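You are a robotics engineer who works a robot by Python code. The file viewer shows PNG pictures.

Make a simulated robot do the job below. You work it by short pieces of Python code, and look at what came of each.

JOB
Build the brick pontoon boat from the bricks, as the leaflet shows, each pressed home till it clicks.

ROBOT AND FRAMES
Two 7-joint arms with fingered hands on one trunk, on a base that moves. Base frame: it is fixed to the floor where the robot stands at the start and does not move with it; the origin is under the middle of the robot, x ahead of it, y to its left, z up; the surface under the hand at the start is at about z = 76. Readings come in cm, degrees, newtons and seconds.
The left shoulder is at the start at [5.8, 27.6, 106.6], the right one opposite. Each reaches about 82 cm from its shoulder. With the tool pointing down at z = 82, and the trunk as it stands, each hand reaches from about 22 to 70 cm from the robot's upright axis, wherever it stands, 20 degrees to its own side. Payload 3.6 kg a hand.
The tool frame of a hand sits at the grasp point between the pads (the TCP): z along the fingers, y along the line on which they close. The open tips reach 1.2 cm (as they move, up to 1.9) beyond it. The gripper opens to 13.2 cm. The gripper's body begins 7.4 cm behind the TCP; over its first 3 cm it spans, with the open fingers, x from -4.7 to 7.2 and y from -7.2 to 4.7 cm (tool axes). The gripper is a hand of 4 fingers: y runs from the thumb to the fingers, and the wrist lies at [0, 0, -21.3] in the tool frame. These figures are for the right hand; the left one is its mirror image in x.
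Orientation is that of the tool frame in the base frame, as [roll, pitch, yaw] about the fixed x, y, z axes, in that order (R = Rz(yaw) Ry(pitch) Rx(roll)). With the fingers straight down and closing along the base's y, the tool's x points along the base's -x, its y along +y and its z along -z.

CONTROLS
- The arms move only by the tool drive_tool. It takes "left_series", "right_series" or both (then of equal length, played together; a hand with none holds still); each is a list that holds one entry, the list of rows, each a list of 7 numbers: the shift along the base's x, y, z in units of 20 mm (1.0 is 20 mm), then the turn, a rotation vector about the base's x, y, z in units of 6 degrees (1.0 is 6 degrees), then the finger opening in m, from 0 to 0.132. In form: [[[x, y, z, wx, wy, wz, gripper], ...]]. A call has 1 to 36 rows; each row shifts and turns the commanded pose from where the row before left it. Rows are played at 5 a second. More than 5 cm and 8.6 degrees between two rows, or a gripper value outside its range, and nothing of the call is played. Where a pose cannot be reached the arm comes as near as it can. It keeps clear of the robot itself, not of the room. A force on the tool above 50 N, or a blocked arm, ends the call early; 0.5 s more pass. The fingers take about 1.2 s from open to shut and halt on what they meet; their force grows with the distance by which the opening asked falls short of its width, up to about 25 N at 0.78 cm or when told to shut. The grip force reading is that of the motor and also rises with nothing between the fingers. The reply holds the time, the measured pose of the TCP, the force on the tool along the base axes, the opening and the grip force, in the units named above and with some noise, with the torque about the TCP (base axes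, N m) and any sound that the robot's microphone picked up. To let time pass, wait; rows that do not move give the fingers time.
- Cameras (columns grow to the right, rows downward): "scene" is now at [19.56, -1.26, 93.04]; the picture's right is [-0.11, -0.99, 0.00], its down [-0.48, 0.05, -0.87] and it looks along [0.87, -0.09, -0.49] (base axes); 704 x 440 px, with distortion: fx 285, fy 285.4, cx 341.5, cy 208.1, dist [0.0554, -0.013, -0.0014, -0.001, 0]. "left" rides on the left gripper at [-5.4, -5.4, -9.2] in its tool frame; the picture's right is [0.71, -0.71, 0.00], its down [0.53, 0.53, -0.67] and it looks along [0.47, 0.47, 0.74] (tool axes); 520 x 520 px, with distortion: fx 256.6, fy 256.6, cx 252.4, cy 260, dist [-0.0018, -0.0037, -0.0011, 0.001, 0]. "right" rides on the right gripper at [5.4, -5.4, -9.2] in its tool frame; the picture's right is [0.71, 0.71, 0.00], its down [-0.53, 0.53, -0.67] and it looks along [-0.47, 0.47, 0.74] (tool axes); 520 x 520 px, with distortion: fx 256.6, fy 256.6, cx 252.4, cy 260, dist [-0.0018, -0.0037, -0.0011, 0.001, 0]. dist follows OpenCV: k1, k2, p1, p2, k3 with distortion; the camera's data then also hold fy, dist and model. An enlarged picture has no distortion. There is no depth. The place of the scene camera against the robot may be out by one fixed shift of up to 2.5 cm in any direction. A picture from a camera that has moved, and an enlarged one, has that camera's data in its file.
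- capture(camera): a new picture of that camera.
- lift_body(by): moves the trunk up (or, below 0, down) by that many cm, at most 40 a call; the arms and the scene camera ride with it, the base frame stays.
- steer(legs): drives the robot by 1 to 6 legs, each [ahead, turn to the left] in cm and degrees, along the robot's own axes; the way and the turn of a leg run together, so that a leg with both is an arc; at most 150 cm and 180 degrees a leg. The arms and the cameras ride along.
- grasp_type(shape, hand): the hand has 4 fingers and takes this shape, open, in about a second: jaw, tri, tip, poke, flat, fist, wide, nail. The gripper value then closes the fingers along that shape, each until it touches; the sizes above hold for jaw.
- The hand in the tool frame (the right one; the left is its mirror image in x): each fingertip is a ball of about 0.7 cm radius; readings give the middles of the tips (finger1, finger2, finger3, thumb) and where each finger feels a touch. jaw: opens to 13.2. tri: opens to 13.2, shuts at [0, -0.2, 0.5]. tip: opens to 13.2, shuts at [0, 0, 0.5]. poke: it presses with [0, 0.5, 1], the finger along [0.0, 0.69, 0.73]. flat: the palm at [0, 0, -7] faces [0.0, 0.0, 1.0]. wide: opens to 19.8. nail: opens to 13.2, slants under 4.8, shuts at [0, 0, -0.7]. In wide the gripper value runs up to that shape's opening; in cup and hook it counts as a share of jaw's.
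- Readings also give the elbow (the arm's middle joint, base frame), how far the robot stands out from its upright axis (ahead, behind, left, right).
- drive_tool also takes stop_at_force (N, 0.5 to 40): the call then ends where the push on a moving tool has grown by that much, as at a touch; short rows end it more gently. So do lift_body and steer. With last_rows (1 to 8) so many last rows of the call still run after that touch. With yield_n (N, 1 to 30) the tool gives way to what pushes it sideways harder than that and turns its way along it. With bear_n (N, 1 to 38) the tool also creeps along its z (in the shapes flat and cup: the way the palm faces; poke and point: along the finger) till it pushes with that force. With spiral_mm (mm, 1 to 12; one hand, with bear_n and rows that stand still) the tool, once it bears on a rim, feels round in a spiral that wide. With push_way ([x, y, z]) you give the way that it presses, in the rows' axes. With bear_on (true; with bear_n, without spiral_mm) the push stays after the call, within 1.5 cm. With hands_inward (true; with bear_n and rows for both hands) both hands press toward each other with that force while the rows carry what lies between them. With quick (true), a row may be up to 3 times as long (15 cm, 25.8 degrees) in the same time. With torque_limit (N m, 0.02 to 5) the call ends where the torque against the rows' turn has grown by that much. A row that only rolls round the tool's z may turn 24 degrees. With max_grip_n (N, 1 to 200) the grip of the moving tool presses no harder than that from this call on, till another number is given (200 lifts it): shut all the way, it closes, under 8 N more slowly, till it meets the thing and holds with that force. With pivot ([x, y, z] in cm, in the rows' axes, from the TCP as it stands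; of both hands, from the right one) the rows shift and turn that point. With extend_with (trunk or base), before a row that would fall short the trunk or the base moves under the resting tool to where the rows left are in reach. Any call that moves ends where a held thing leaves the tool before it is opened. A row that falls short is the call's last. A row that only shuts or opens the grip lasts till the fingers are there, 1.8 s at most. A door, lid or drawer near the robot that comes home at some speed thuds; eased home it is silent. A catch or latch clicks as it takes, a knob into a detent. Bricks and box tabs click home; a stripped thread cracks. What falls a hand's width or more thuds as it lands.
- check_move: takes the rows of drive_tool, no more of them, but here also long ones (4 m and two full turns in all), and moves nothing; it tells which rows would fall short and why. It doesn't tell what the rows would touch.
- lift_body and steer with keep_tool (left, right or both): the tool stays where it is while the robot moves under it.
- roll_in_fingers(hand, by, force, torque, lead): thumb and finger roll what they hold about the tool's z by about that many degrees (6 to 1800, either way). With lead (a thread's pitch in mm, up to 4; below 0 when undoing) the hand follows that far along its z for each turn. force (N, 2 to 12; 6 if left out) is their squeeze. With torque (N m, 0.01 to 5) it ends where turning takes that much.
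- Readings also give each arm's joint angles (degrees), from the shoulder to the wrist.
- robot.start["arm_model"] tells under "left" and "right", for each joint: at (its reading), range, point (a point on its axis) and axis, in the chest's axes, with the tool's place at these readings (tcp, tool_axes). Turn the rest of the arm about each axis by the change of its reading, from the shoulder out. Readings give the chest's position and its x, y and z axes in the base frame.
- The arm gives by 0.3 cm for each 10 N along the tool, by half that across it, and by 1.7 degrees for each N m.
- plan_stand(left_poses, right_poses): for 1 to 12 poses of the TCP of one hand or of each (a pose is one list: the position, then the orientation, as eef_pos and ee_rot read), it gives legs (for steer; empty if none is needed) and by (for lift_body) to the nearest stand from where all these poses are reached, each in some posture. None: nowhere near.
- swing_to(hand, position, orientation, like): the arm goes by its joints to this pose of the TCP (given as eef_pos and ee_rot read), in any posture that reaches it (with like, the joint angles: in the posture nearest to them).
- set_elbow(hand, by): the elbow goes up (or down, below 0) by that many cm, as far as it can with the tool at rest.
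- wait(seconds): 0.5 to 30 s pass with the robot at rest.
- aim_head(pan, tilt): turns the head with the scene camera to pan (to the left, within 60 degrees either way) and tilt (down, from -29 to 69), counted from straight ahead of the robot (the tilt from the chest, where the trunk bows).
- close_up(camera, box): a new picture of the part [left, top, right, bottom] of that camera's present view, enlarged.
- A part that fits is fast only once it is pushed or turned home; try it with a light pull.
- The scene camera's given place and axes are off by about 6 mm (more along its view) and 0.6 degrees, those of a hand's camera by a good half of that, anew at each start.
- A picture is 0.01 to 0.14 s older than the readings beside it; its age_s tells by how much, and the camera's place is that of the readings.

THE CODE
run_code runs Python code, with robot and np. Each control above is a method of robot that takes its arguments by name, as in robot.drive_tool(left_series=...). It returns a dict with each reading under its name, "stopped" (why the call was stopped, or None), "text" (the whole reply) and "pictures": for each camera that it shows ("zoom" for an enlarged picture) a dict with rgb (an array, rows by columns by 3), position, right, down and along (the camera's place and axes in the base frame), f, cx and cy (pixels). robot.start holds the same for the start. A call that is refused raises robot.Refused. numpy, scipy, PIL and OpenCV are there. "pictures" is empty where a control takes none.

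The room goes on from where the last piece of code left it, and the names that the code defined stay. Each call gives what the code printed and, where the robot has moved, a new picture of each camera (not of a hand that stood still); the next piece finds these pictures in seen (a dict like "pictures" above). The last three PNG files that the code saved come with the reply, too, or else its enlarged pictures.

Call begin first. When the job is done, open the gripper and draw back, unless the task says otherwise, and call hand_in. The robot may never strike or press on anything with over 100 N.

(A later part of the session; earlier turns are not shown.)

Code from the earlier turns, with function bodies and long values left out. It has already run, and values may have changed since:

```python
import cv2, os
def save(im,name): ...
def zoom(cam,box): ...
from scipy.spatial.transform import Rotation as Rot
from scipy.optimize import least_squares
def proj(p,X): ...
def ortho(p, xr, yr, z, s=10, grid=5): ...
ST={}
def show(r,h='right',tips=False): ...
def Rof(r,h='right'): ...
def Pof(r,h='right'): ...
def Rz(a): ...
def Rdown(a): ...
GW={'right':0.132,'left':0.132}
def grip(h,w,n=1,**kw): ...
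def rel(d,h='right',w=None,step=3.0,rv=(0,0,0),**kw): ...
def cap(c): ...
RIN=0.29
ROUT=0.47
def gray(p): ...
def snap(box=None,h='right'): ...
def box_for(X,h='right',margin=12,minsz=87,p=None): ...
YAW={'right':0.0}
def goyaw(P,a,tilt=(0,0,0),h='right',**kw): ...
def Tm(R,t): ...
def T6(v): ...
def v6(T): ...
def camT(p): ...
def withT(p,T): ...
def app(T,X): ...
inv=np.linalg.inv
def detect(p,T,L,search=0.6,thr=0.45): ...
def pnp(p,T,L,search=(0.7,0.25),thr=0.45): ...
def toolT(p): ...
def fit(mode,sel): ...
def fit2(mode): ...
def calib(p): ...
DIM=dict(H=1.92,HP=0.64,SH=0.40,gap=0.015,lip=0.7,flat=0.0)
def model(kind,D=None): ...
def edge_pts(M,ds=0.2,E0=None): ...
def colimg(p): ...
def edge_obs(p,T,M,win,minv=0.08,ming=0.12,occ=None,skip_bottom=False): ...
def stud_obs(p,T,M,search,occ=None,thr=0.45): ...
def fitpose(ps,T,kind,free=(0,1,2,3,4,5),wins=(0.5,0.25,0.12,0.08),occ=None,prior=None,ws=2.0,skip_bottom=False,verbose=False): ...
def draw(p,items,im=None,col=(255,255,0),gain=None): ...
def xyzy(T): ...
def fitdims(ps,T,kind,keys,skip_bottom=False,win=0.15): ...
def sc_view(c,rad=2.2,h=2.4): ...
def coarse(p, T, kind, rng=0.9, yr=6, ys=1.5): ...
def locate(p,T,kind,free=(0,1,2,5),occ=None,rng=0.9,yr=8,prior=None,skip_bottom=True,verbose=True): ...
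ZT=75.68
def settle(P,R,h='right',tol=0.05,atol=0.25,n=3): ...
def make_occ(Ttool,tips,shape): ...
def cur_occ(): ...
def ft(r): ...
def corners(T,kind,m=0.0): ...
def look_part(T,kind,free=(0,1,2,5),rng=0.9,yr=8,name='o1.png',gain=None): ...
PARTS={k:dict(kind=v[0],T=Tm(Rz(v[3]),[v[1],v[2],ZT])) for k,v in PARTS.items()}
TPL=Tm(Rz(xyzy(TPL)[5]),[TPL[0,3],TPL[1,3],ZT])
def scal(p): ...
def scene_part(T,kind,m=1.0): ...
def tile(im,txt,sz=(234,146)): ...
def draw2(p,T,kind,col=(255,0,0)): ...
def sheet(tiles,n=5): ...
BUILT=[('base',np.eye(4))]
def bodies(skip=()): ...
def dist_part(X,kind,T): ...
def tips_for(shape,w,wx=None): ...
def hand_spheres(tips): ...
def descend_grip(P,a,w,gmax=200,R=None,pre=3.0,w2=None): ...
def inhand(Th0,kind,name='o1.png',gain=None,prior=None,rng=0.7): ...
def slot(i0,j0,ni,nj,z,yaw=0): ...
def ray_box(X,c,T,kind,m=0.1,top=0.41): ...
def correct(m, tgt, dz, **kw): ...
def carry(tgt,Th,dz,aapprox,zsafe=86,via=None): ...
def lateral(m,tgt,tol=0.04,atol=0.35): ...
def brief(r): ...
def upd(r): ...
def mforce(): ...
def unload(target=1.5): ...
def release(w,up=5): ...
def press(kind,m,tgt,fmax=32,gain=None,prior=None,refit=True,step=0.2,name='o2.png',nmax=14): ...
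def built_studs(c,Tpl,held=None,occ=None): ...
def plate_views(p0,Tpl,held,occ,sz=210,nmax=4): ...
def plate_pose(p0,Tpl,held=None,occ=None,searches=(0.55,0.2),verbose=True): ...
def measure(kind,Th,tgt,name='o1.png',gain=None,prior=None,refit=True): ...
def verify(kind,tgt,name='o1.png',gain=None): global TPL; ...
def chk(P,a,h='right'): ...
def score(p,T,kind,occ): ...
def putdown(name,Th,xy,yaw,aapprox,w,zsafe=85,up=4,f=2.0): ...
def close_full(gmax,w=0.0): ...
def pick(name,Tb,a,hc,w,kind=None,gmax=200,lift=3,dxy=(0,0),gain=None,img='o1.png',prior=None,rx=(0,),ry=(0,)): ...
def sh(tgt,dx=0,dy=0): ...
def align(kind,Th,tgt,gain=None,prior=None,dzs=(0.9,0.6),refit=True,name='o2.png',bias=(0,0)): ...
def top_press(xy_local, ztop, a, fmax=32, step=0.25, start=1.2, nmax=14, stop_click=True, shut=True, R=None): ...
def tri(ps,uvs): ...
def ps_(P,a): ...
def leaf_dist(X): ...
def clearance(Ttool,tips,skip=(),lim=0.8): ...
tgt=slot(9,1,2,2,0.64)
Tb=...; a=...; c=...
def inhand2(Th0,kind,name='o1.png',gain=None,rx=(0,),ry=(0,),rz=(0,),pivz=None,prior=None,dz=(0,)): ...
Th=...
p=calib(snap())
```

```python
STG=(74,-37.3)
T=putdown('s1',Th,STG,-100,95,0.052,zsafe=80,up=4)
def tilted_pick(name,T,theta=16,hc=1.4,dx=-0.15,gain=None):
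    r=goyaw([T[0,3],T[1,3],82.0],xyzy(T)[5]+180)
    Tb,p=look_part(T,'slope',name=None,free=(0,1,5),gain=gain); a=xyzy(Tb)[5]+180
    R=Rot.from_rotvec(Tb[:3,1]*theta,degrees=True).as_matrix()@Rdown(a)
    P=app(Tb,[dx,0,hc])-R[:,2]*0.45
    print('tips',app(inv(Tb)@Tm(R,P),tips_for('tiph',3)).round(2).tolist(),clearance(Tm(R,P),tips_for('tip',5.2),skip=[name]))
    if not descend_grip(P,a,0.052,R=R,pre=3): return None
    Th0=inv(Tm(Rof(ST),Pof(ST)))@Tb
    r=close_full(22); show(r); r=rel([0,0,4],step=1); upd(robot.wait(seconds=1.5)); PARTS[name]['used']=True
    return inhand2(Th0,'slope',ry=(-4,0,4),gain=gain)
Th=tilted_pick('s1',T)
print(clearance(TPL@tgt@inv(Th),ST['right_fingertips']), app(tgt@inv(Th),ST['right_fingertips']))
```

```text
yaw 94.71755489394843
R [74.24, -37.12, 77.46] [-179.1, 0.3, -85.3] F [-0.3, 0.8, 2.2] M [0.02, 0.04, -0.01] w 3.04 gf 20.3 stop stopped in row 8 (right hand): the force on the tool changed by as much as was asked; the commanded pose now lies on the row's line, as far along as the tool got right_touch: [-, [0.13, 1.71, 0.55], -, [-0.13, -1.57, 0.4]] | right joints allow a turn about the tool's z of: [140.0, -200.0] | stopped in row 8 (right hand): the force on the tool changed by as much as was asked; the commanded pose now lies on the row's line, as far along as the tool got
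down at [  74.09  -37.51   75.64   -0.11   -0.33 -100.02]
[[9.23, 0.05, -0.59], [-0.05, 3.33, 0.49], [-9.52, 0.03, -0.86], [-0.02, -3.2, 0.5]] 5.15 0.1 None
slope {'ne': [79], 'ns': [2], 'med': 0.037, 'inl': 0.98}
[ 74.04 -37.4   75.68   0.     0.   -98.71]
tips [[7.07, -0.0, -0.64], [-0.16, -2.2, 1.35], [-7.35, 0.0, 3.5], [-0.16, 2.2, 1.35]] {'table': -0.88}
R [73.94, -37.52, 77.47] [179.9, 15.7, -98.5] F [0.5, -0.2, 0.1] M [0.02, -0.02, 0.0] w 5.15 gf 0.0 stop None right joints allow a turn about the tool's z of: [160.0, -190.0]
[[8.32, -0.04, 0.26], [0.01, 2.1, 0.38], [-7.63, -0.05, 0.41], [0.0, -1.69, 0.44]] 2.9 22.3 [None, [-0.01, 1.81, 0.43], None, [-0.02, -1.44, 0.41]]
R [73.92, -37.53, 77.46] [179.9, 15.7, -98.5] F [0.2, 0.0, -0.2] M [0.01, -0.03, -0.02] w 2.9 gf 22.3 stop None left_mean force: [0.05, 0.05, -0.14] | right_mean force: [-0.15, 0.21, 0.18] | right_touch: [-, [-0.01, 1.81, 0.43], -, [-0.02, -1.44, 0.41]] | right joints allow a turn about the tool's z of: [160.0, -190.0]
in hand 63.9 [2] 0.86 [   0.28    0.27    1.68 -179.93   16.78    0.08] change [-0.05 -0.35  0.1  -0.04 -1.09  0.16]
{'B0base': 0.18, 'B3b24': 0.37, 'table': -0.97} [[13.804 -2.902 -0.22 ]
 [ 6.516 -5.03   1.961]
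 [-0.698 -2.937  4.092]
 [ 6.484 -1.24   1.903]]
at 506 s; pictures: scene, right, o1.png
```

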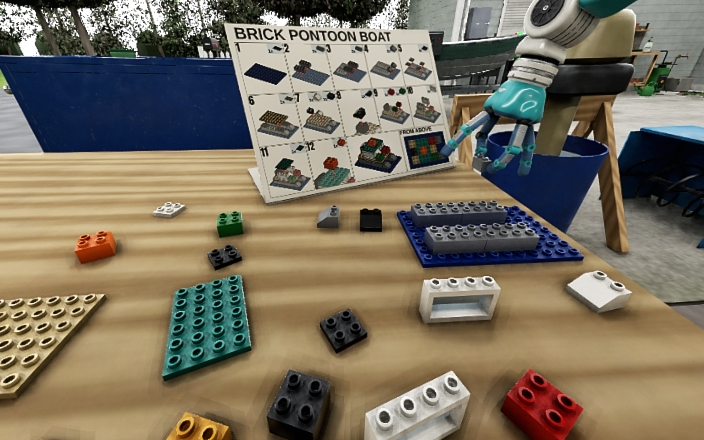

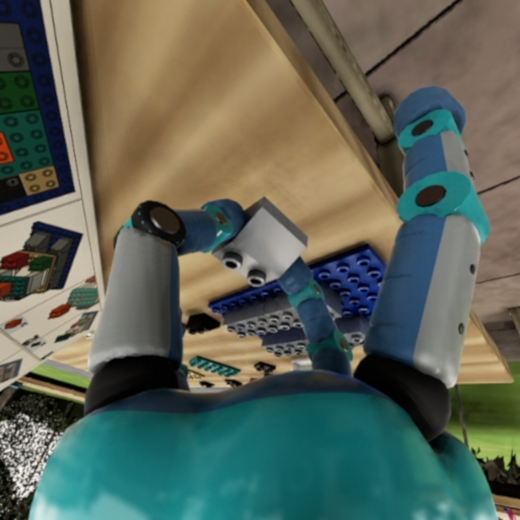

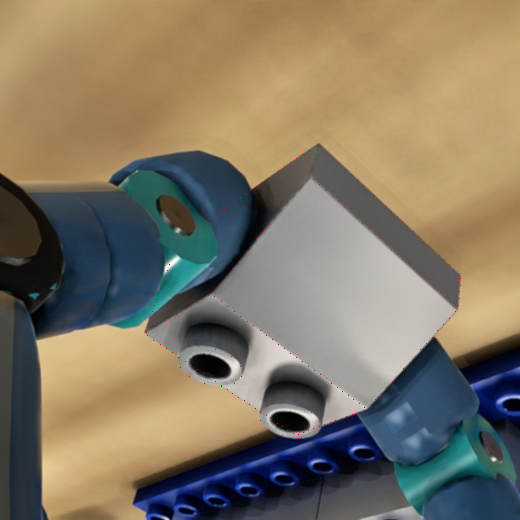

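```python
def with_built(occ,Tpl):
    def f(X,c,m=0.05):
        o=occ(X,c,m); Xl=app(inv(Tpl),X); cl=app(inv(Tpl),c)
        for k,T in BUILT[1:]: o|=ray_box(Xl+(cl-Xl)/np.linalg.norm(cl-Xl,axis=1)[:,None]*0.15,cl,T,k,0.0,0.3)
        for k,v in PARTS.items():
            if not v.get('used'): o|=ray_box(X,c,v['T'],v['kind'],0.1)
        return o
    return f
def scene_reg(Tpl,held=None,occ=None,box=None):
    # scene zoom of the model, with its camera registered on the model's studs
    q=scal(cap('scene')); X=np.r_[corners(Tpl,'base',0.3),app(Tpl,[[0,0,7]])]
    p=scal(zoom('scene',box_for(X,'scene',margin=2,p=q)))
    L=built_studs(np.array(p['position']),Tpl,held,occ); T=Tpl.copy()
    # coarse shift in the image plane
    best=None
    for dx in np.arange(-0.6,0.61,0.3):
        for dy in np.arange(-0.6,0.61,0.3):
            Tq=T@T6(np.array([dx,dy,0,0,0,0.])); i,u=detect(p,Tq,L[::max(1,len(L)//25)],0.22,0.5)
            if best is None or len(i)>best[0]: best=(len(i),Tq)
    T0=best[1]; v=np.zeros(6); T=T0
    for s in(0.35,0.2):
        i,u=detect(p,T,L,s,0.45)
        f=lambda v:np.r_[(proj(p,app(T0@T6(v),L[i]))-u).ravel(),v/[3,3,3,1,1,2]*0.3]
        sol=least_squares(f,v,loss='cauchy',f_scale=0.5); v=sol.x; T=T0@T6(v)
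    C=Tpl@inv(T)@camT(p)
    return withT(p,C),len(i),float(np.median(np.abs(sol.fun)))
def stereo(kind,m,tgt,name='o3.png',gain=None,prior=None):
    occ=cur_occ(); p,n,me=scene_reg(m['Tpl'],(kind,m['T']),occ)
    q=withT(cap('scene'),camT(p)); pz=zoom('scene',box_for(corners(m['T'],kind,1.0),'scene',margin=2,p=q)); gray(pz); pz=withT(pz,camT(p))
    o2=with_built(occ,m['Tpl'])
    T,info=fitpose([m['pz'],pz],m['T'],kind,wins=(0.2,0.12,0.08),occ=o2,prior=prior)
    err=v6(inv(m['Tpl']@tgt)@T); print('    stereo n=%d %.2f'%(n,me),info['ne'],info['ns'],info['inl'],'ERR',err.round(2))
    if name: save(draw(pz,[(T,kind)],gain=gain,col=(255,0,0)),name)
    return T,err
carry(sh(tgt,0.25),Th,2.8,80,zsafe=84)
m=measure('slope',Th,tgt,name='o2.png'); stereo('slope',m,tgt)
```

```text
yaw 80.03898375783365
R [57.02, -33.87, 80.47] [-179.9, 16.4, -100.1] F [0.1, -0.1, -0.2] M [-0.03, 0.01, -0.03] w 2.9 gf 21.9 stop None right_touch: [-, [0.01, 1.74, 0.39], -, [0.0, -1.36, 0.37]] | right joints allow a turn about the tool's z of: [250.0, -210.0]
  plate n=39/40 med=0.12 [ 61.07 -27.39  75.56  -0.11   0.09 -99.87]
    held [2] 0.8 [   0.35    0.2     1.59 -179.42   18.22    0.83]  ERR [ 0.56  0.11  2.67  0.54 -1.92 -1.04]
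    stereo n=57 0.08 [72, 66] [2, 2] 0.84 ERR [ 0.54  0.08  2.65  0.3  -0.39 -0.76]
at 510 s; pictures: scene, right, o2.png, o3.png
```

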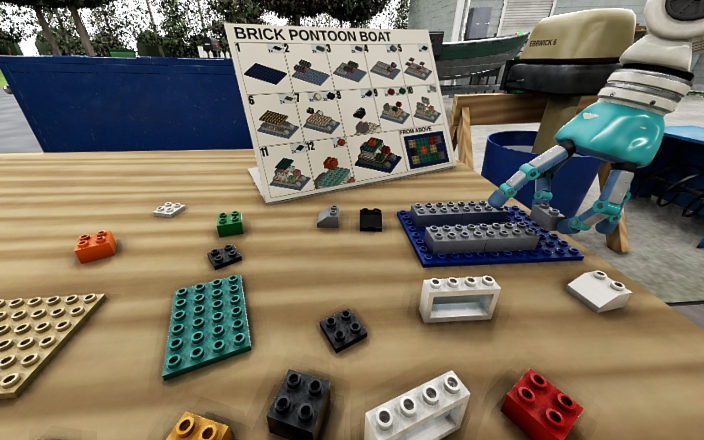

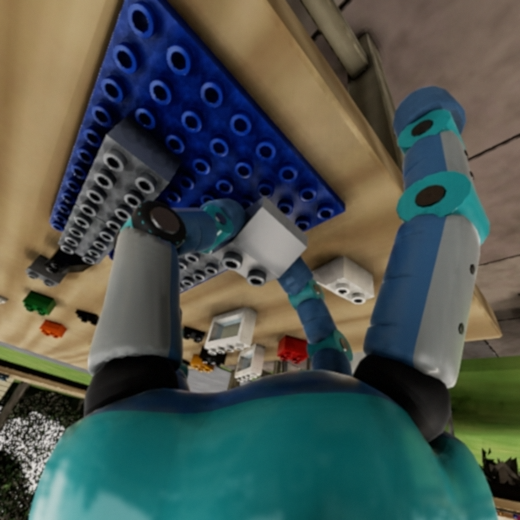

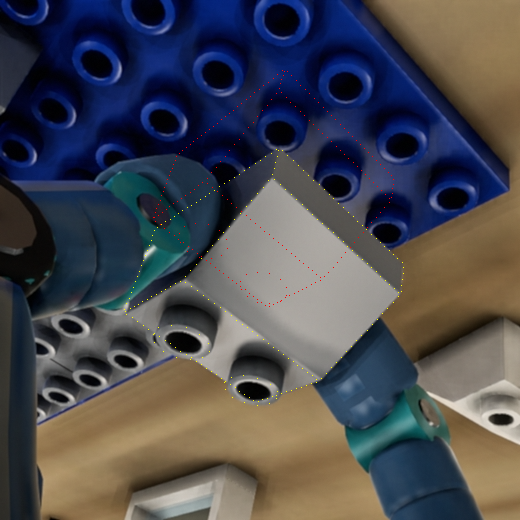

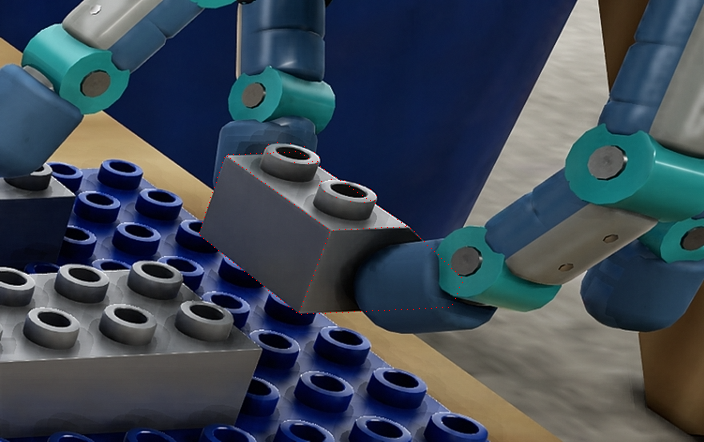

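```python
occ=cur_occ(); pz=m['pz']; M=model('slope')
T,info=fitpose([pz],m['T'],'slope',wins=(0.2,0.12,0.08),occ=occ,ws=0.1,verbose=True); print(v6(inv(m['Tpl']@tgt)@T).round(2))
X=next(edge_pts(M)); ei,eu,en,ew=edge_obs(pz,T,M,0.15,occ=occ); e=((proj(pz,app(T,X[ei]))-eu)*en).sum(1)
im=cv2.resize(pz['rgb'][100:440,90:430],None,fx=3,fy=3,interpolation=cv2.INTER_CUBIC)
def pt(u): return (int((u[0]-90+0.5)*3),int((u[1]-100+0.5)*3))
for u,q in zip(eu,proj(pz,app(T,X[ei]))): cv2.circle(im,pt(u),2,(255,0,0),-1); cv2.circle(im,pt(q),1,(255,255,0),-1)
si,su=stud_obs(pz,T,M,0.25)
for k,u in zip(si,su):
    cv2.circle(im,pt(u),3,(255,0,0),-1)
    for an in np.linspace(0,6.28,30):
        for rr in(RIN,ROUT): cv2.circle(im,pt(proj(pz,app(T,M['S'][k]+[rr*np.cos(an),rr*np.sin(an),0]))),1,(0,255,0),-1)
    cv2.circle(im,pt(proj(pz,app(T,M['S'][k]))),2,(0,255,0),-1)
save(im,'o1.png')
```

```text
slope {'ne': [71], 'ns': [2], 'med': 0.049, 'inl': 0.89}
[ 0.6   0.16  2.7   1.13 -2.53 -1.48]
at 510 s; pictures: o1.png
```

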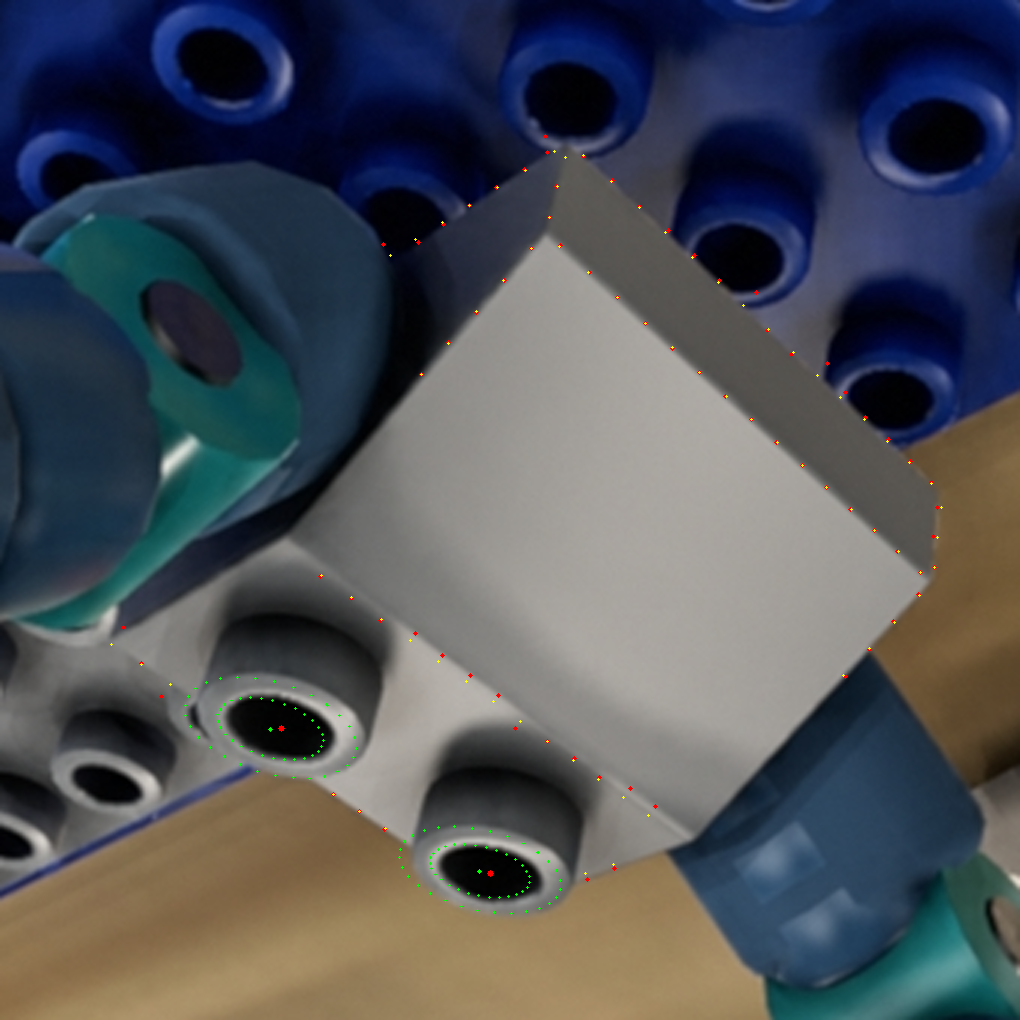

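```python
STEREO=True
def measure(kind,Th,tgt,name='o1.png',gain=None,prior=None,refit=True):
    occ=cur_occ(); pw=snap(); Tt=toolT(pw); pw=calib(pw); T=Tt@Th
    pz=zoom('right',box_for(corners(T,kind,1.0),p=pw)); gray(pz); pz=withT(pz,camT(pw))
    Tpl,n,me=plate_pose(pw,TPL,(kind,T),occ); ps=[pz]; info=dict(ns=0,ne=0,med=0,inl=0); o2=with_built(occ,Tpl)
    if STEREO:
        p,n2,me2=scene_reg(Tpl,(kind,T),occ); print(' scene n=%d %.2f'%(n2,me2),end='')
        if n2>=10 and me2<0.3:
            q=withT(cap('scene'),camT(p)); p2=zoom('scene',box_for(corners(T,kind,1.0),'scene',margin=2,p=q)); gray(p2); ps.append(withT(p2,camT(p)))
    if refit:
        T,info=fitpose(ps,T,kind,wins=(0.25,0.2,0.12,0.08),occ=o2,prior=prior); Th=inv(Tt)@T
    err=v6(inv(Tpl@tgt)@T)
    print('\n    held',info['ne'],info['ns'],info['inl'],xyzy(Th),' ERR',err.round(2))
    if name:
        ims=[]
        for p in ps:
            a=draw(p,[(T,kind)],gain=gain); a=draw(p,[(Tpl@tgt,kind)],im=a,col=(255,0,0)); ims.append(a)
        if len(ims)>1: ims=[ims[0][39:481],ims[1][:442,92:612]] if ims[1].shape[0]>=442 else [ims[0][:ims[1].shape[0]],ims[1][:,92:612]]
        save(np.hstack(ims),name)
    return dict(Th=Th,Tpl=Tpl,err=err,Tt=Tt,T=T,pw=pw,pz=pz,n=n,ps=ps)
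m,ok=align('slope',Th,tgt,bias=(0.2,0),dzs=(2.4,1.0,0.6)); print(ok)
```

```text
plate n=39/40 med=0.12 [ 61.07 -27.39  75.56  -0.09   0.11 -99.87] scene n=57 0.09
    held [72, 67] [2, 2] 0.85 [   0.33    0.23    1.61 -179.81   16.7     0.47]  ERR [ 0.55  0.07  2.65  0.24 -0.41 -0.71]
  plate n=41/42 med=0.13 [  61.11  -27.51   75.63   -0.02    0.08 -100.04] scene n=56 0.10
    held [71, 68] [2, 2] 0.83 [   0.34    0.22    1.6  -179.83   16.77    0.29]  ERR [ 0.18  0.01  2.37 -0.17  0.05 -0.04]
  plate n=36/38 med=0.12 [  61.16  -27.41   75.62   -0.03    0.11 -100.01] scene n=52 0.10
    held [71, 50] [2, 2] 0.84 [   0.32    0.23    1.61 -179.86   16.42    0.39]  ERR [ 0.29 -0.03  1.05 -0.23  0.37 -0.17]
  plate n=36/38 med=0.10 [ 61.28 -27.54  75.74  -0.32   0.05 -99.96] scene n=50 0.10
    held [74, 48] [2, 2] 0.86 [   0.33    0.23    1.61 -179.9    16.51    0.43]  ERR [ 0.03 -0.07  0.65  0.2   0.24  0.27]
  plate n=36/37 med=0.11 [ 61.09 -27.36  75.69  -0.23   0.1  -99.87] scene n=51 0.11
    held [69, 45] [2, 2] 0.86 [   0.32    0.23    1.61 -179.76   16.38    0.56]  ERR [ 0.03  0.08  0.58  0.22 -0.18 -0.33]
  plate n=37/38 med=0.12 [ 61.05 -27.43  75.85  -0.16   0.07 -99.91] scene n=50 0.09
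    held [72, 47] [2, 2] 0.86 [  0.33   0.23   1.6  179.86  16.79   0.16]  ERR [ 0.03  0.04  0.65 -0.41 -0.26  0.37]
True
at 517 s; pictures: scene, right, o2.png
```

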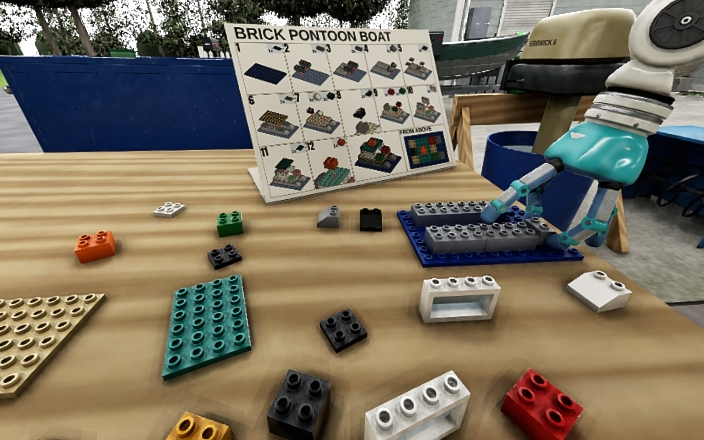

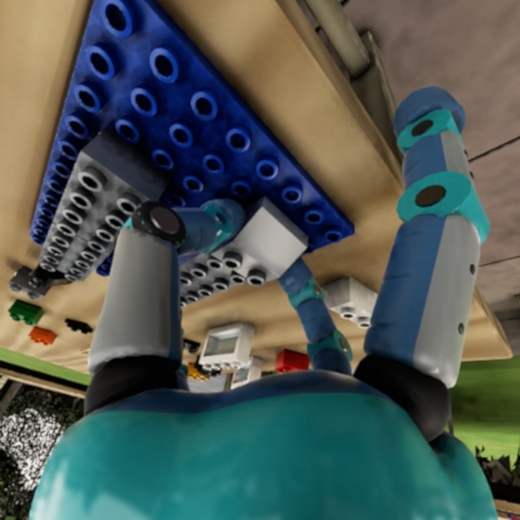

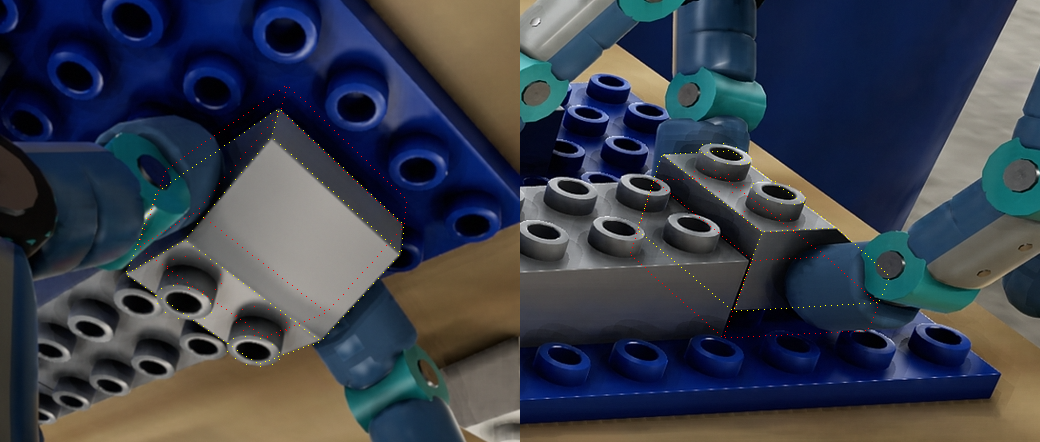

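```python
m,ok=press('slope',m,tgt,fmax=22); print(ok); ft(ST['last'])
```

```text
plate n=38/39 med=0.12 [ 61.16 -27.52  75.76  -0.17   0.11 -99.83] scene n=48 0.10
    held [73, 42] [2, 2] 0.84 [  0.34   0.24   1.57 179.81  17.56   0.32]  ERR [ 0.01 -0.    0.34 -0.49 -1.07  0.14]
  F [-1.19  0.33  6.89] z 78.29 
  F [-1.32 -0.06  9.2 ] z 78.1 
  F [-1.42 -0.71 12.6 ] z 78.1 
  F [-1.67 -0.47 14.57] z 77.9 
  F [ 0.   -0.56 18.33] z 77.92 
  F [-0.2  -3.16 22.43] z 77.88 
  plate n=38/39 med=0.12 [ 61.1  -27.48  75.71  -0.22   0.1  -99.85] scene n=46 0.10
    held [76, 29] [2, 2] 0.9 [   0.3     0.34    1.4  -178.08   17.19    0.59]  ERR [ 0.02  0.01  0.11  2.07 -0.48 -0.04]
False
[[7.62, -0.02, 0.36], [0.0, 2.21, 0.49], [-7.51, 0.0, 0.42], [-0.03, -1.53, 0.29]] 3.23 21.7 [None, [-0.11, 2.05, 0.42], None, [-0.14, -1.29, 0.48]]
at 525 s; pictures: scene, right, o2.png
```

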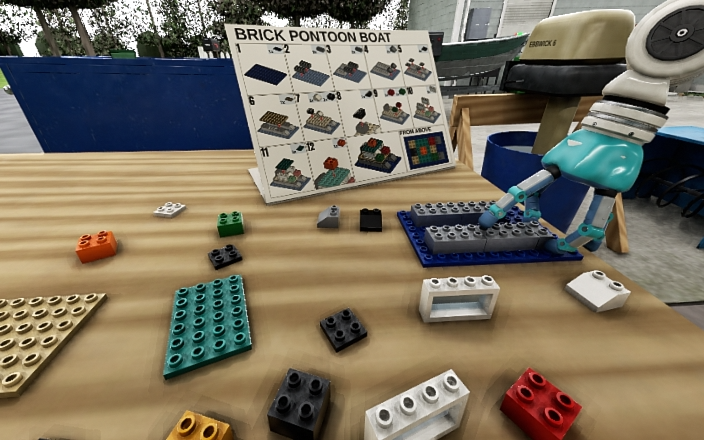

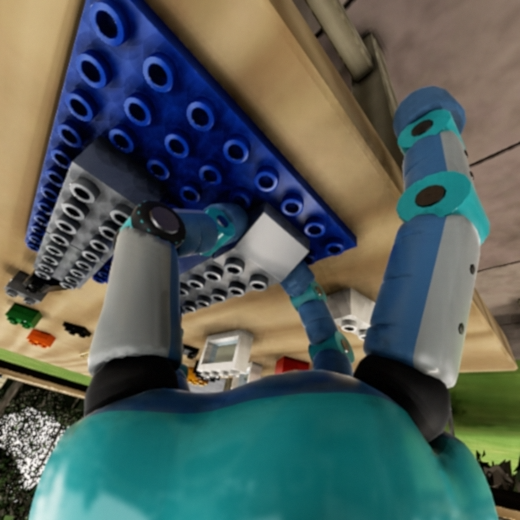

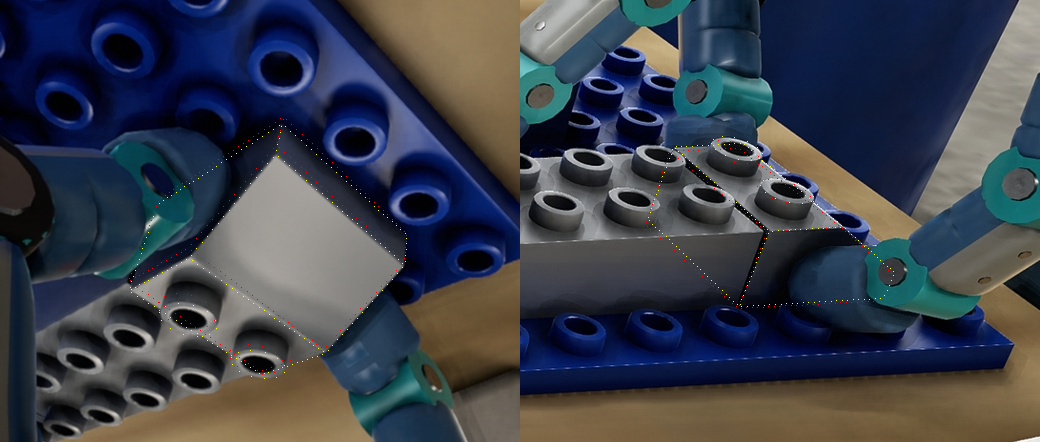

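```python
release(0.042,up=6)
def level(a=None,dz=0):
    a=YAW['right'] if a is None else a
    return goyaw(Pof(ST)+[0,0,dz],a)
r=level(80,1.5); r=upd(robot.grasp_type(shape='jaw',hand='right')); GW['right']=0.132
r=goyaw(app(TPL,[tgt[0,3],tgt[1,3],8.5]),125,w=0.075)
verify('slope',tgt,name='o1.png')
ok=top_press((tgt[0,3]-0.15,tgt[1,3]),0.64+1.92+0.41,125,fmax=27); print(ok)
r=rel([0,0,2],w=0.075); verify('slope',tgt,name='o2.png')
```

```text
unloaded [1.1  0.81 2.14]
[[7.62, -0.02, 0.36], [0.0, 2.57, 0.45], [-7.51, 0.0, 0.42], [-0.01, -1.97, 0.34]] 4.04 0.0 [None, [-0.2, 2.48, 1.12], None, [-0.16, -2.12, 1.11]]
  plate n=38/41 med=0.12 [ 61.08 -27.63  75.7   -0.2   -0.02 -99.75]
    verify [2] 0.86 [ 0.   -0.01  0.09  1.3   0.27 -0.09]
  touch at 1.5 [0.2, -1.0, 0.9] True
  ** SOUND 549.6 heard: click
  press [(6.5, 1.46), (11.7, 1.43), (17.1, 1.4), (19.9, 1.37)] [ 0.23 -2.76 19.92] 
[[0.69, -0.01, 0.53], [-0.05, 0.42, 0.56], [-0.63, -0.01, 0.32], [0.03, -0.3, 0.51]] 0.0 25.2 None
True
  plate n=44/45 med=0.10 [  61.13  -27.61   75.64   -0.14    0.16 -100.02]
    verify [2] 0.83 [ 0.01  0.01  0.06 -0.02 -1.54 -0.3 ]
at 552 s; pictures: scene, right, o1.png, o2.png
```

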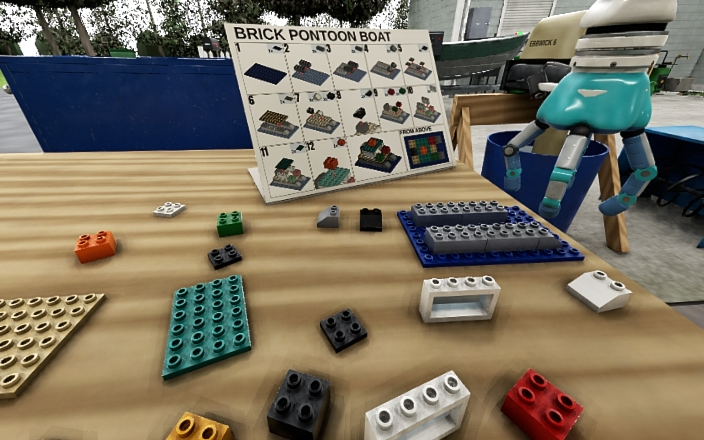

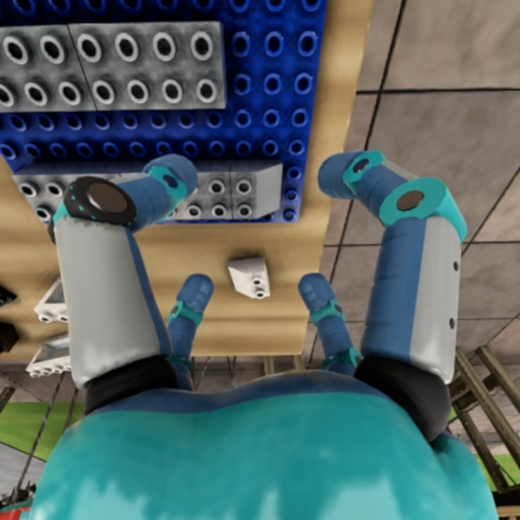

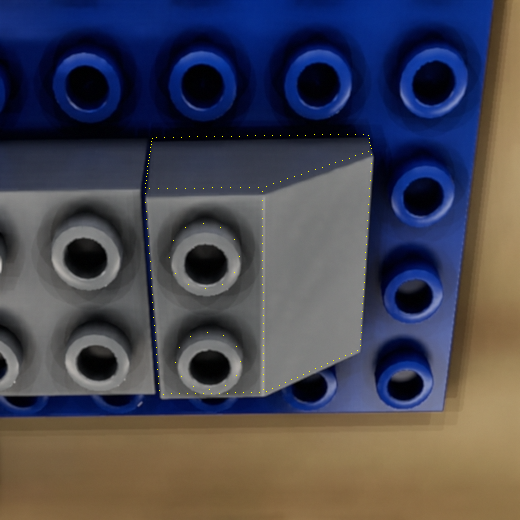

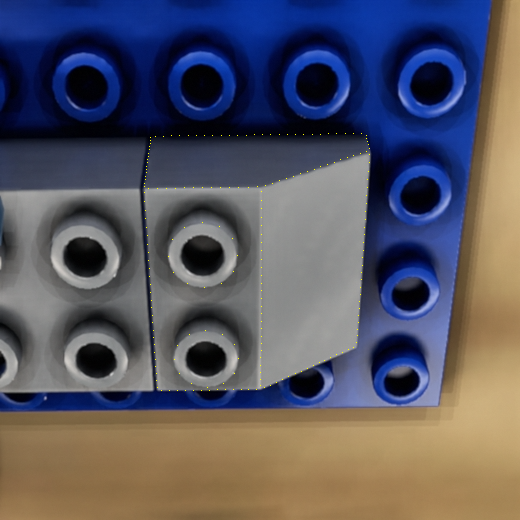

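```python
occ=cur_occ(); pw=calib(snap()); Tpl,n,me=plate_pose(pw,TPL,('slope',TPL@tgt),occ)
pz=zoom('right',box_for(corners(Tpl@tgt,'slope',0.5),p=pw)); gray(pz); pz=withT(pz,camT(pw))
p,n2,me2=scene_reg(Tpl,('slope',Tpl@tgt),occ); q=withT(cap('scene'),camT(p)); p2=zoom('scene',box_for(corners(Tpl@tgt,'slope',0.6),'scene',margin=2,p=q,minsz=50)); gray(p2); p2=withT(p2,camT(p))
T,info=fitpose([pz,p2],Tpl@tgt,'slope',wins=(0.12,0.08),occ=with_built(occ,Tpl),verbose=True); print(v6(inv(Tpl@tgt)@T).round(2))
fitdims([pz,p2],Tpl@tgt,'slope',['lip','flat','H'],win=0.1)
save(draw(p2,[(Tpl@tgt,'slope')],gain=0.6,col=(255,0,0)),'o1.png'); save((255*(p2['rgb']/255.)**0.6),'o2.png')
```

```text
plate n=38/39 med=0.11 [ 61.13 -27.61  75.64  -0.14   0.16 -99.98]slope {'ne': [105, 52], 'ns': [2, 2], 'med': 0.048, 'inl': 0.84}
[ 0.01 -0.01  0.01 -0.16 -0.52 -0.14]
{'lip': 0.663, 'flat': -0.026, 'H': 1.899} [  56.86  -33.37   76.3    -0.22   -0.22 -100.1 ] 0.28
at 553 s; pictures: scene, o1.png, o2.png
```

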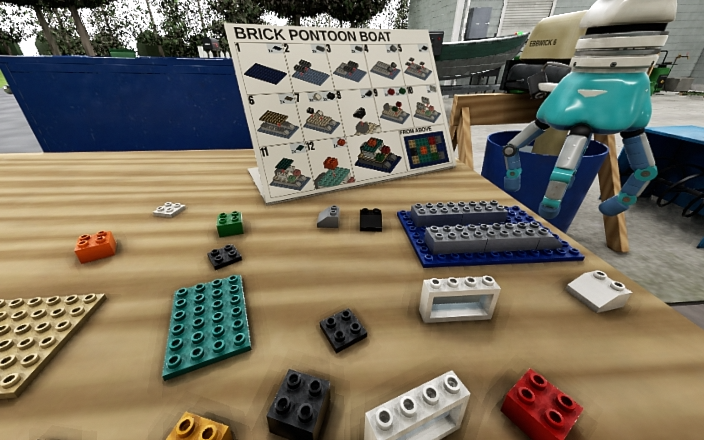

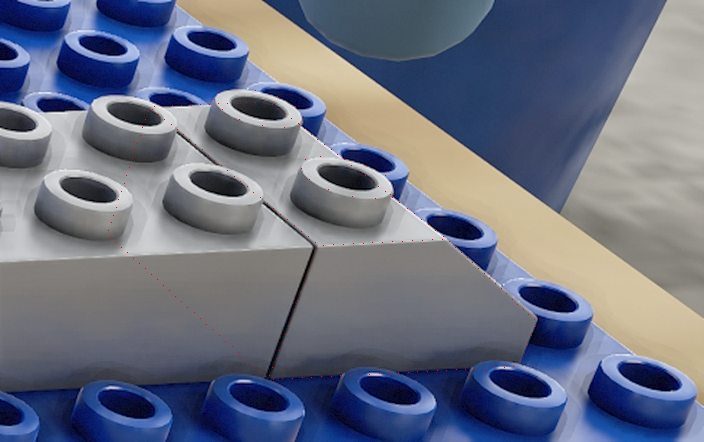

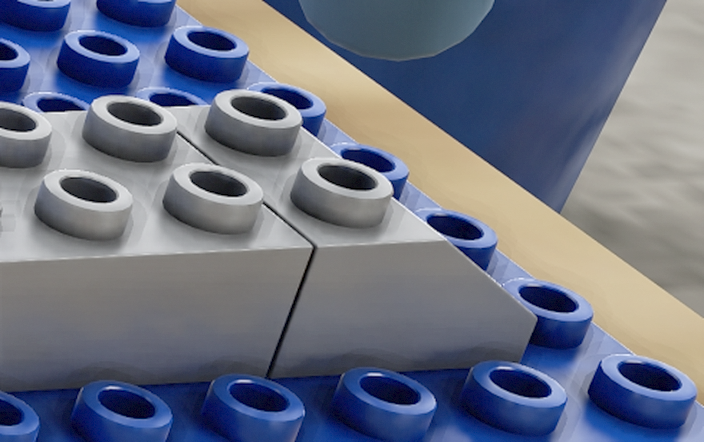

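```python
DIM.update(lip=0.66,flat=-0.02)
BUILT.append(('slope',tgt))
Tb=PARTS['s2']['T']; a=xyzy(Tb)[5]+180
r=rel([0,0,1.5]); r=goyaw([66,-12,86],190,w=0.055); r=goyaw([Tb[0,3],Tb[1,3],82.5],a); show(r)
Tb,p=look_part(Tb,'slope',name=None,free=(0,1,5)); PARTS['s2']['T']=Tb; a=xyzy(Tb)[5]+180
PARTS['sk']['T'],p=look_part(PARTS['sk']['T'],'slope',name=None,free=(0,1,5))
print(clearance(Tm(Rdown(a),np.r_[Tb[:2,3],ZT+1.8]),tips_for('jaw',4.3)))
Th=pick('s2',Tb,a,1.28,0.043,gmax=10,img='o1.png',ry=(-5,0,5),lift=4)
```

```text
R [69.45, -8.27, 82.43] [-179.9, -0.2, 72.5] F [-0.1, -0.3, -0.2] M [0.01, 0.01, -0.01] w 5.38 gf 0.1 stop None right joints allow a turn about the tool's z of: [270.0, -80.0]
slope {'ne': [86], 'ns': [2], 'med': 0.03, 'inl': 0.89}
[69.47 -8.18 75.68  0.    0.   72.04]
slope {'ne': [69], 'ns': [1], 'med': 0.073, 'inl': 0.86}
[ 66.86 -13.91  75.68   0.     0.   164.02]
{'s2': 0.52, 'sk': 0.17, 'table': 0.55}
R [69.58, -8.21, 77.44] [-179.6, -0.1, 72.2] F [-0.1, 0.2, 0.7] M [0.0, 0.0, -0.02] w 4.27 gf 0.2 stop None right joints allow a turn about the tool's z of: [270.0, -80.0]
[[1.77, -0.02, 0.37], [0.0, 1.97, 0.47], [-2.02, -0.01, 0.4], [-0.01, -1.91, 0.49]] 2.73 9.9 [[1.52, 0.05, 0.72], [-0.11, 1.51, 0.5], [-1.57, 0.01, 0.47], [-0.04, -1.55, 0.47]]
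[[1.77, -0.02, 0.37], [-0.05, 2.02, 0.48], [-2.0, 0.02, 0.5], [-0.07, -2.03, 0.48]] 2.74 6.7 [[1.41, 0.01, 0.58], [0.01, 1.61, 0.46], [-1.49, 0.07, 0.5], [0.0, -1.43, 0.56]]
in hand 58.3 [2] 0.96 [ -0.06   0.08   1.68 178.95  -7.38   0.18] change [-0.05 -0.18  0.08 -0.64  7.28  0.08]
at 570 s; pictures: scene, right, o1.png
```

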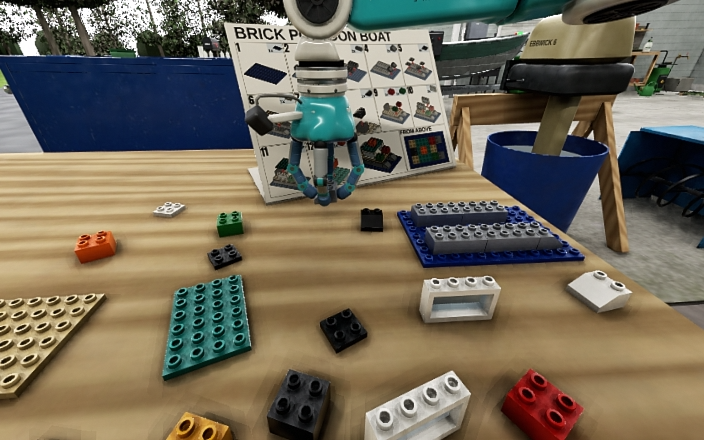

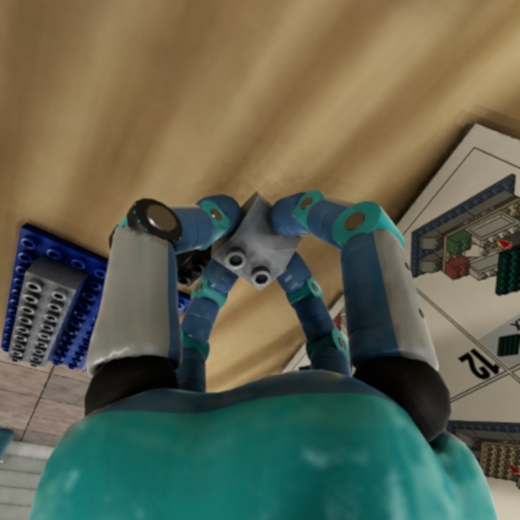

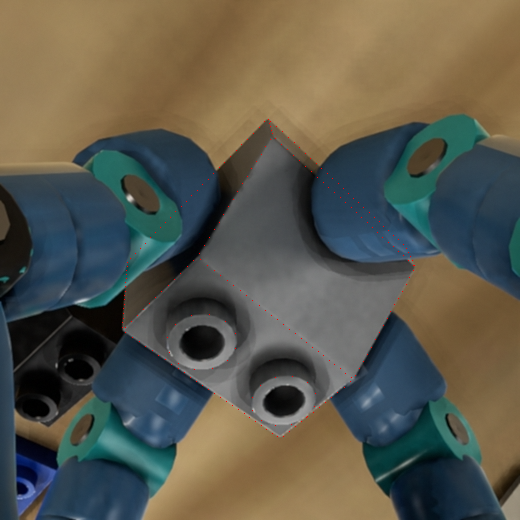

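```python
r=goyaw([69,-22,84],150); r=goyaw([73,-35,83],80); Th=inhand2(Th,'slope',name=None,ry=(-3,0,3))
T=putdown('s2',Th,STG,-99,80,0.05,zsafe=80,up=5)
r=level(80,1.0); r=upd(robot.grasp_type(shape='tip',hand='right')); r=grip('right',0.052,n=2)
Th=tilted_pick('s2',T,hc=1.5,dx=-0.25)
tgt=slot(9,5,2,2,0.64)
print(clearance(TPL@tgt@inv(Th),ST['right_fingertips']), app(tgt@inv(Th),ST['right_fingertips']))
carry(sh(tgt,0.25),Th,2.8,80,zsafe=84)
m,ok=align('slope',Th,tgt,bias=(0.2,0),dzs=(2.4,1.0,0.6)); print(ok)
```

```text
in hand 63.0 [2] 0.95 [ -0.05   0.11   1.72 178.87  -8.49   0.1 ] change [ 0.01 -0.03 -0.04 -0.09  1.11  0.09]
yaw 81.02092204945015
R [74.03, -37.09, 77.32] [-178.9, -8.5, -98.6] F [-1.6, -0.6, 1.9] M [0.05, 0.0, 0.0] w 2.68 gf 8.1 stop stopped in row 6 (right hand): the force on the tool changed by as much as was asked; the commanded pose now lies on the row's line, as far along as the tool got right_touch: [[1.36, 0.0, 0.87], [0.06, 1.53, 0.56], [-1.59, 0.15, 0.68], [0.05, -1.45, 0.56]] | right joints allow a turn about the tool's z of: [120.0, -220.0] | stopped in row 6 (right hand): the force on the tool changed by as much as was asked; the commanded pose now lies on the row's line, as far along as the tool got
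down at [ 73.92 -37.28  75.61  -0.03  -0.01 -98.54]
[[3.14, -0.06, 0.48], [0.09, 3.06, 0.51], [-3.17, 0.05, 0.42], [0.0, -3.17, 0.55]] 4.98 0.1 [None, None, [-3.21, 0.26, 1.31], None]
slope {'ne': [77], 'ns': [2], 'med': 0.041, 'inl': 0.98}
[ 73.74 -37.32  75.68   0.     0.   -99.27]
tips [[6.97, 0.0, -0.54], [-0.26, -2.2, 1.45], [-7.45, -0.0, 3.6], [-0.26, 2.2, 1.45]] {'table': -0.78}
R [73.72, -37.3, 77.63] [179.8, 16.2, -99.0] F [-0.8, -0.5, -0.5] M [0.02, 0.0, 0.02] w 5.06 gf 0.1 stop None right joints allow a turn about the tool's z of: [150.0, -190.0]
[[7.58, -0.04, 0.35], [0.01, 2.11, 0.35], [-8.22, 0.05, 0.24], [0.03, -1.68, 0.35]] 2.86 22.1 [None, [-0.05, 1.78, 0.43], None, [0.0, -1.44, 0.45]]
R [73.77, -37.27, 77.65] [-179.8, 16.3, -99.3] F [0.1, 0.0, -0.2] M [-0.01, -0.04, 0.01] w 2.86 gf 22.1 stop None left_mean force: [0.3, 0.33, -0.2] | right_mean force: [0.05, 0.07, 0.03] | right_touch: [-, [-0.05, 1.78, 0.43], -, [0.0, -1.44, 0.45]] | right joints allow a turn about the tool's z of: [150.0, -190.0]
in hand 67.3 [2] 0.95 [   0.47    0.26    1.68 -179.91   17.13   -0.13] change [-0.04 -0.29  0.2  -0.06 -0.93  0.45]
{'B0base': 0.33, 'table': -0.93} [[13.587  3.482 -0.181]
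 [ 6.348  1.352  2.053]
 [-1.48   3.435  4.577]
 [ 6.375  5.142  2.039]]
yaw 79.83640572420332
R [63.45, -34.7, 80.96] [179.7, 16.8, -99.9] F [1.5, 0.1, -0.4] M [-0.01, -0.03, -0.01] w 2.87 gf 22.2 stop None right_touch: [-, [0.07, 1.79, 0.37], -, [-0.03, -1.4, 0.39]] | right joints allow a turn about the tool's z of: [230.0, -200.0]
  plate n=34/34 med=0.10 [  61.18  -27.39   75.79   -0.2    -0.02 -100.07] scene n=58 0.09
    held [71, 69] [2, 2] 0.9 [   0.51    0.22    1.61 -179.85   17.34   -0.19]  ERR [ 0.39  0.08  2.87  0.12 -0.63  0.44]
  plate n=31/34 med=0.11 [  61.1   -27.44   75.85   -0.19    0.01 -100.06] scene n=57 0.08
    held [69, 67] [2, 2] 0.83 [   0.52    0.21    1.6  -179.89   17.39   -0.22]  ERR [ 0.23 -0.04  2.41  0.08 -0.2  -0.05]
  plate n=30/31 med=0.08 [ 61.17 -27.49  75.61  -0.21   0.06 -99.96] scene n=53 0.11
    held [71, 52] [2, 2] 0.72 [  0.5    0.22   1.63 179.95  16.46   0.01]  ERR [ 0.22 -0.06  0.99 -0.13  1.18 -0.25]
  plate n=31/31 med=0.10 [  61.09  -27.6    75.67   -0.19   -0.02 -100.03] scene n=53 0.10
    held [71, 49] [2, 2] 0.8 [   0.49    0.22    1.63 -179.94   16.51    0.16]  ERR [ 0.01  0.06  0.62 -0.18  0.1  -0.4 ]
True
at 612 s; pictures: scene, right, o1.png, o2.png
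```

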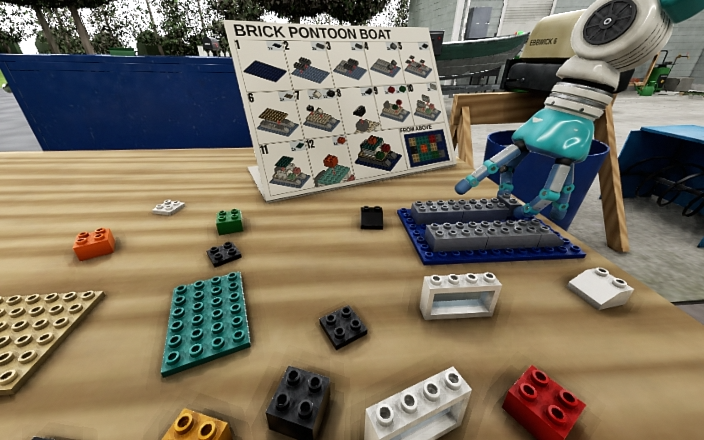

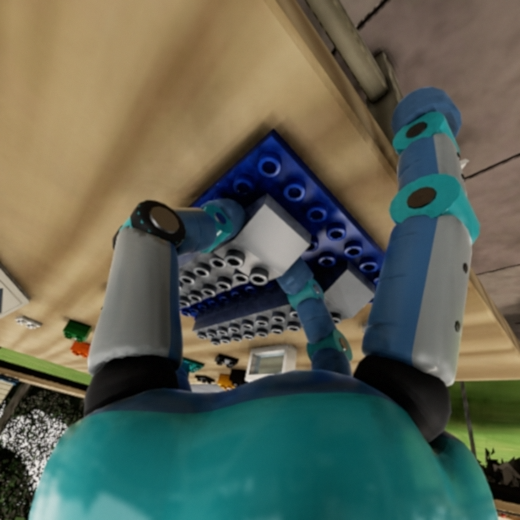

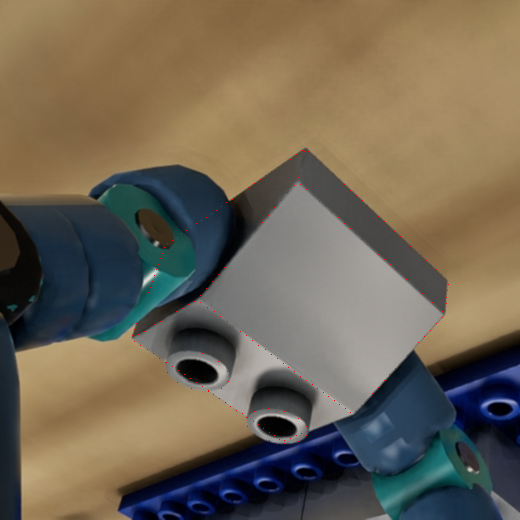

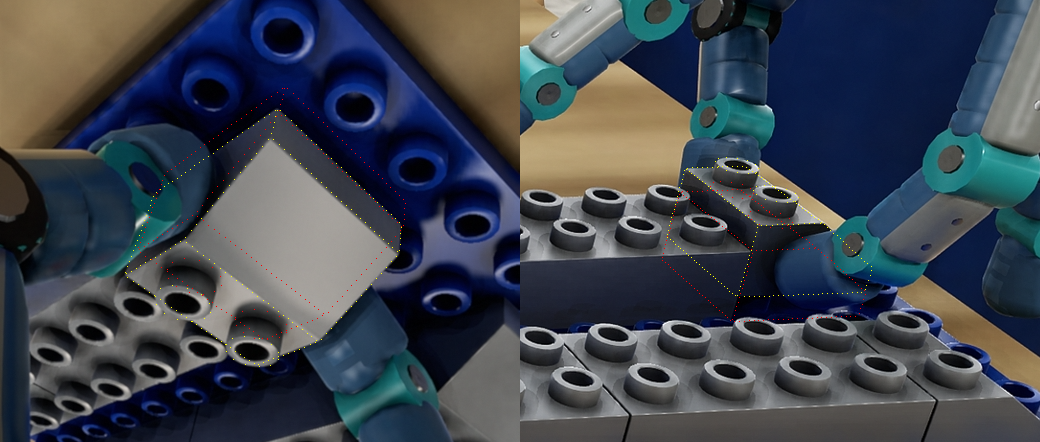

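```python
m,ok=press('slope',m,tgt,fmax=14); print(ok)
if np.hypot(*m['err'][:2])<0.1 and m['err'][2]<0.4:
    release(0.04,up=6)
    r=level(80,1.5); r=upd(robot.grasp_type(shape='jaw',hand='right')); GW['right']=0.132
    r=goyaw(app(TPL,[tgt[0,3],tgt[1,3],8.5]),125,w=0.075)
    verify('slope',tgt,name=None)
    if not ok: ok=top_press((tgt[0,3]-0.15,tgt[1,3]),0.64+1.92+0.41,125,fmax=27); print(ok)
    r=rel([0,0,2],w=0.075); verify('slope',tgt,name='o2.png')
def side_check(kind,tgt,name='o3.png',m=0.8,gain=0.6):
    occ=cur_occ(); p,n2,me2=scene_reg(TPL,(kind,TPL@tgt),occ); q=withT(cap('scene'),camT(p)); p2=zoom('scene',box_for(corners(TPL@tgt,kind,m),'scene',margin=2,p=q,minsz=50)); gray(p2); p2=withT(p2,camT(p))
    T,info=fitpose([p2],TPL@tgt,kind,free=(2,3,4),wins=(0.2,0.12,0.08),occ=with_built(occ,TPL)); print('  side',n2,info['ne'],info['ns'],info['inl'],v6(inv(TPL@tgt)@T).round(2))
    if name: save(draw(p2,[(TPL@tgt,kind)],gain=gain,col=(255,0,0)),name)
side_check('slope',tgt)
```

```text
plate n=33/33 med=0.09 [ 61.07 -27.48  75.72  -0.27   0.02 -99.77] scene n=52 0.10
    held [73, 46] [2, 2] 0.74 [  0.49   0.2    1.59 179.62  17.33  -0.02]  ERR [-0.01 -0.01  0.32 -0.58 -0.75 -0.37]
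  F [-1.32 -0.65  4.61] z 78.32 
  F [-1.43  0.99  7.68] z 78.24 
  F [-2.02 -1.19 11.04] z 78.14 
  F [-2.41 -0.2  14.35] z 78.14 
  plate n=32/32 med=0.07 [ 61.12 -27.44  75.77  -0.24   0.05 -99.81] scene n=52 0.09
    held [75, 23] [2, 2] 0.75 [   0.51    0.18    1.45 -179.26   19.14    0.24]  ERR [ 0.03  0.03  0.2   0.81 -2.49 -0.57]
False
  unloaded [ 0.94 -1.34  1.89]
[[7.53, -0.02, 0.39], [0.02, 2.45, 0.43], [-8.22, 0.05, 0.24], [0.0, -2.48, 0.56]] 3.86 0.1 [None, [0.1, 2.37, 1.12], None, [-0.27, -2.62, 1.33]]
  plate n=31/32 med=0.05 [ 61.05 -27.5   75.72  -0.13   0.06 -99.98]
    verify [2] 0.96 [ 0.02 -0.03  0.16 -0.49 -1.64  0.12]
  touch at 1.78 [0.7, 0.3, 1.6] True
  ** SOUND 642.4 heard: click
  press [(5.4, 1.7), (10.7, 1.5), (13.8, 1.45), (18.6, 1.43), (23.3, 1.38)] [-1.42 -3.48 23.33] 
[[0.58, 0.06, 0.57], [-0.03, 0.45, 0.43], [-0.6, 0.04, 0.44], [0.01, -0.31, 0.51]] 0.0 25.0 None
True
  plate n=23/23 med=0.05 [  61.07  -27.41   75.69   -0.09   -0.01 -100.05]
    verify [2] 0.97 [ 0.02 -0.01  0.02 -0.26 -0.66  0.03]
  side 53 [36] [2] 0.77 [ 0.    0.    0.03  1.16 -0.71 -0.  ]
at 645 s; pictures: scene, right, o2.png, o3.png
```

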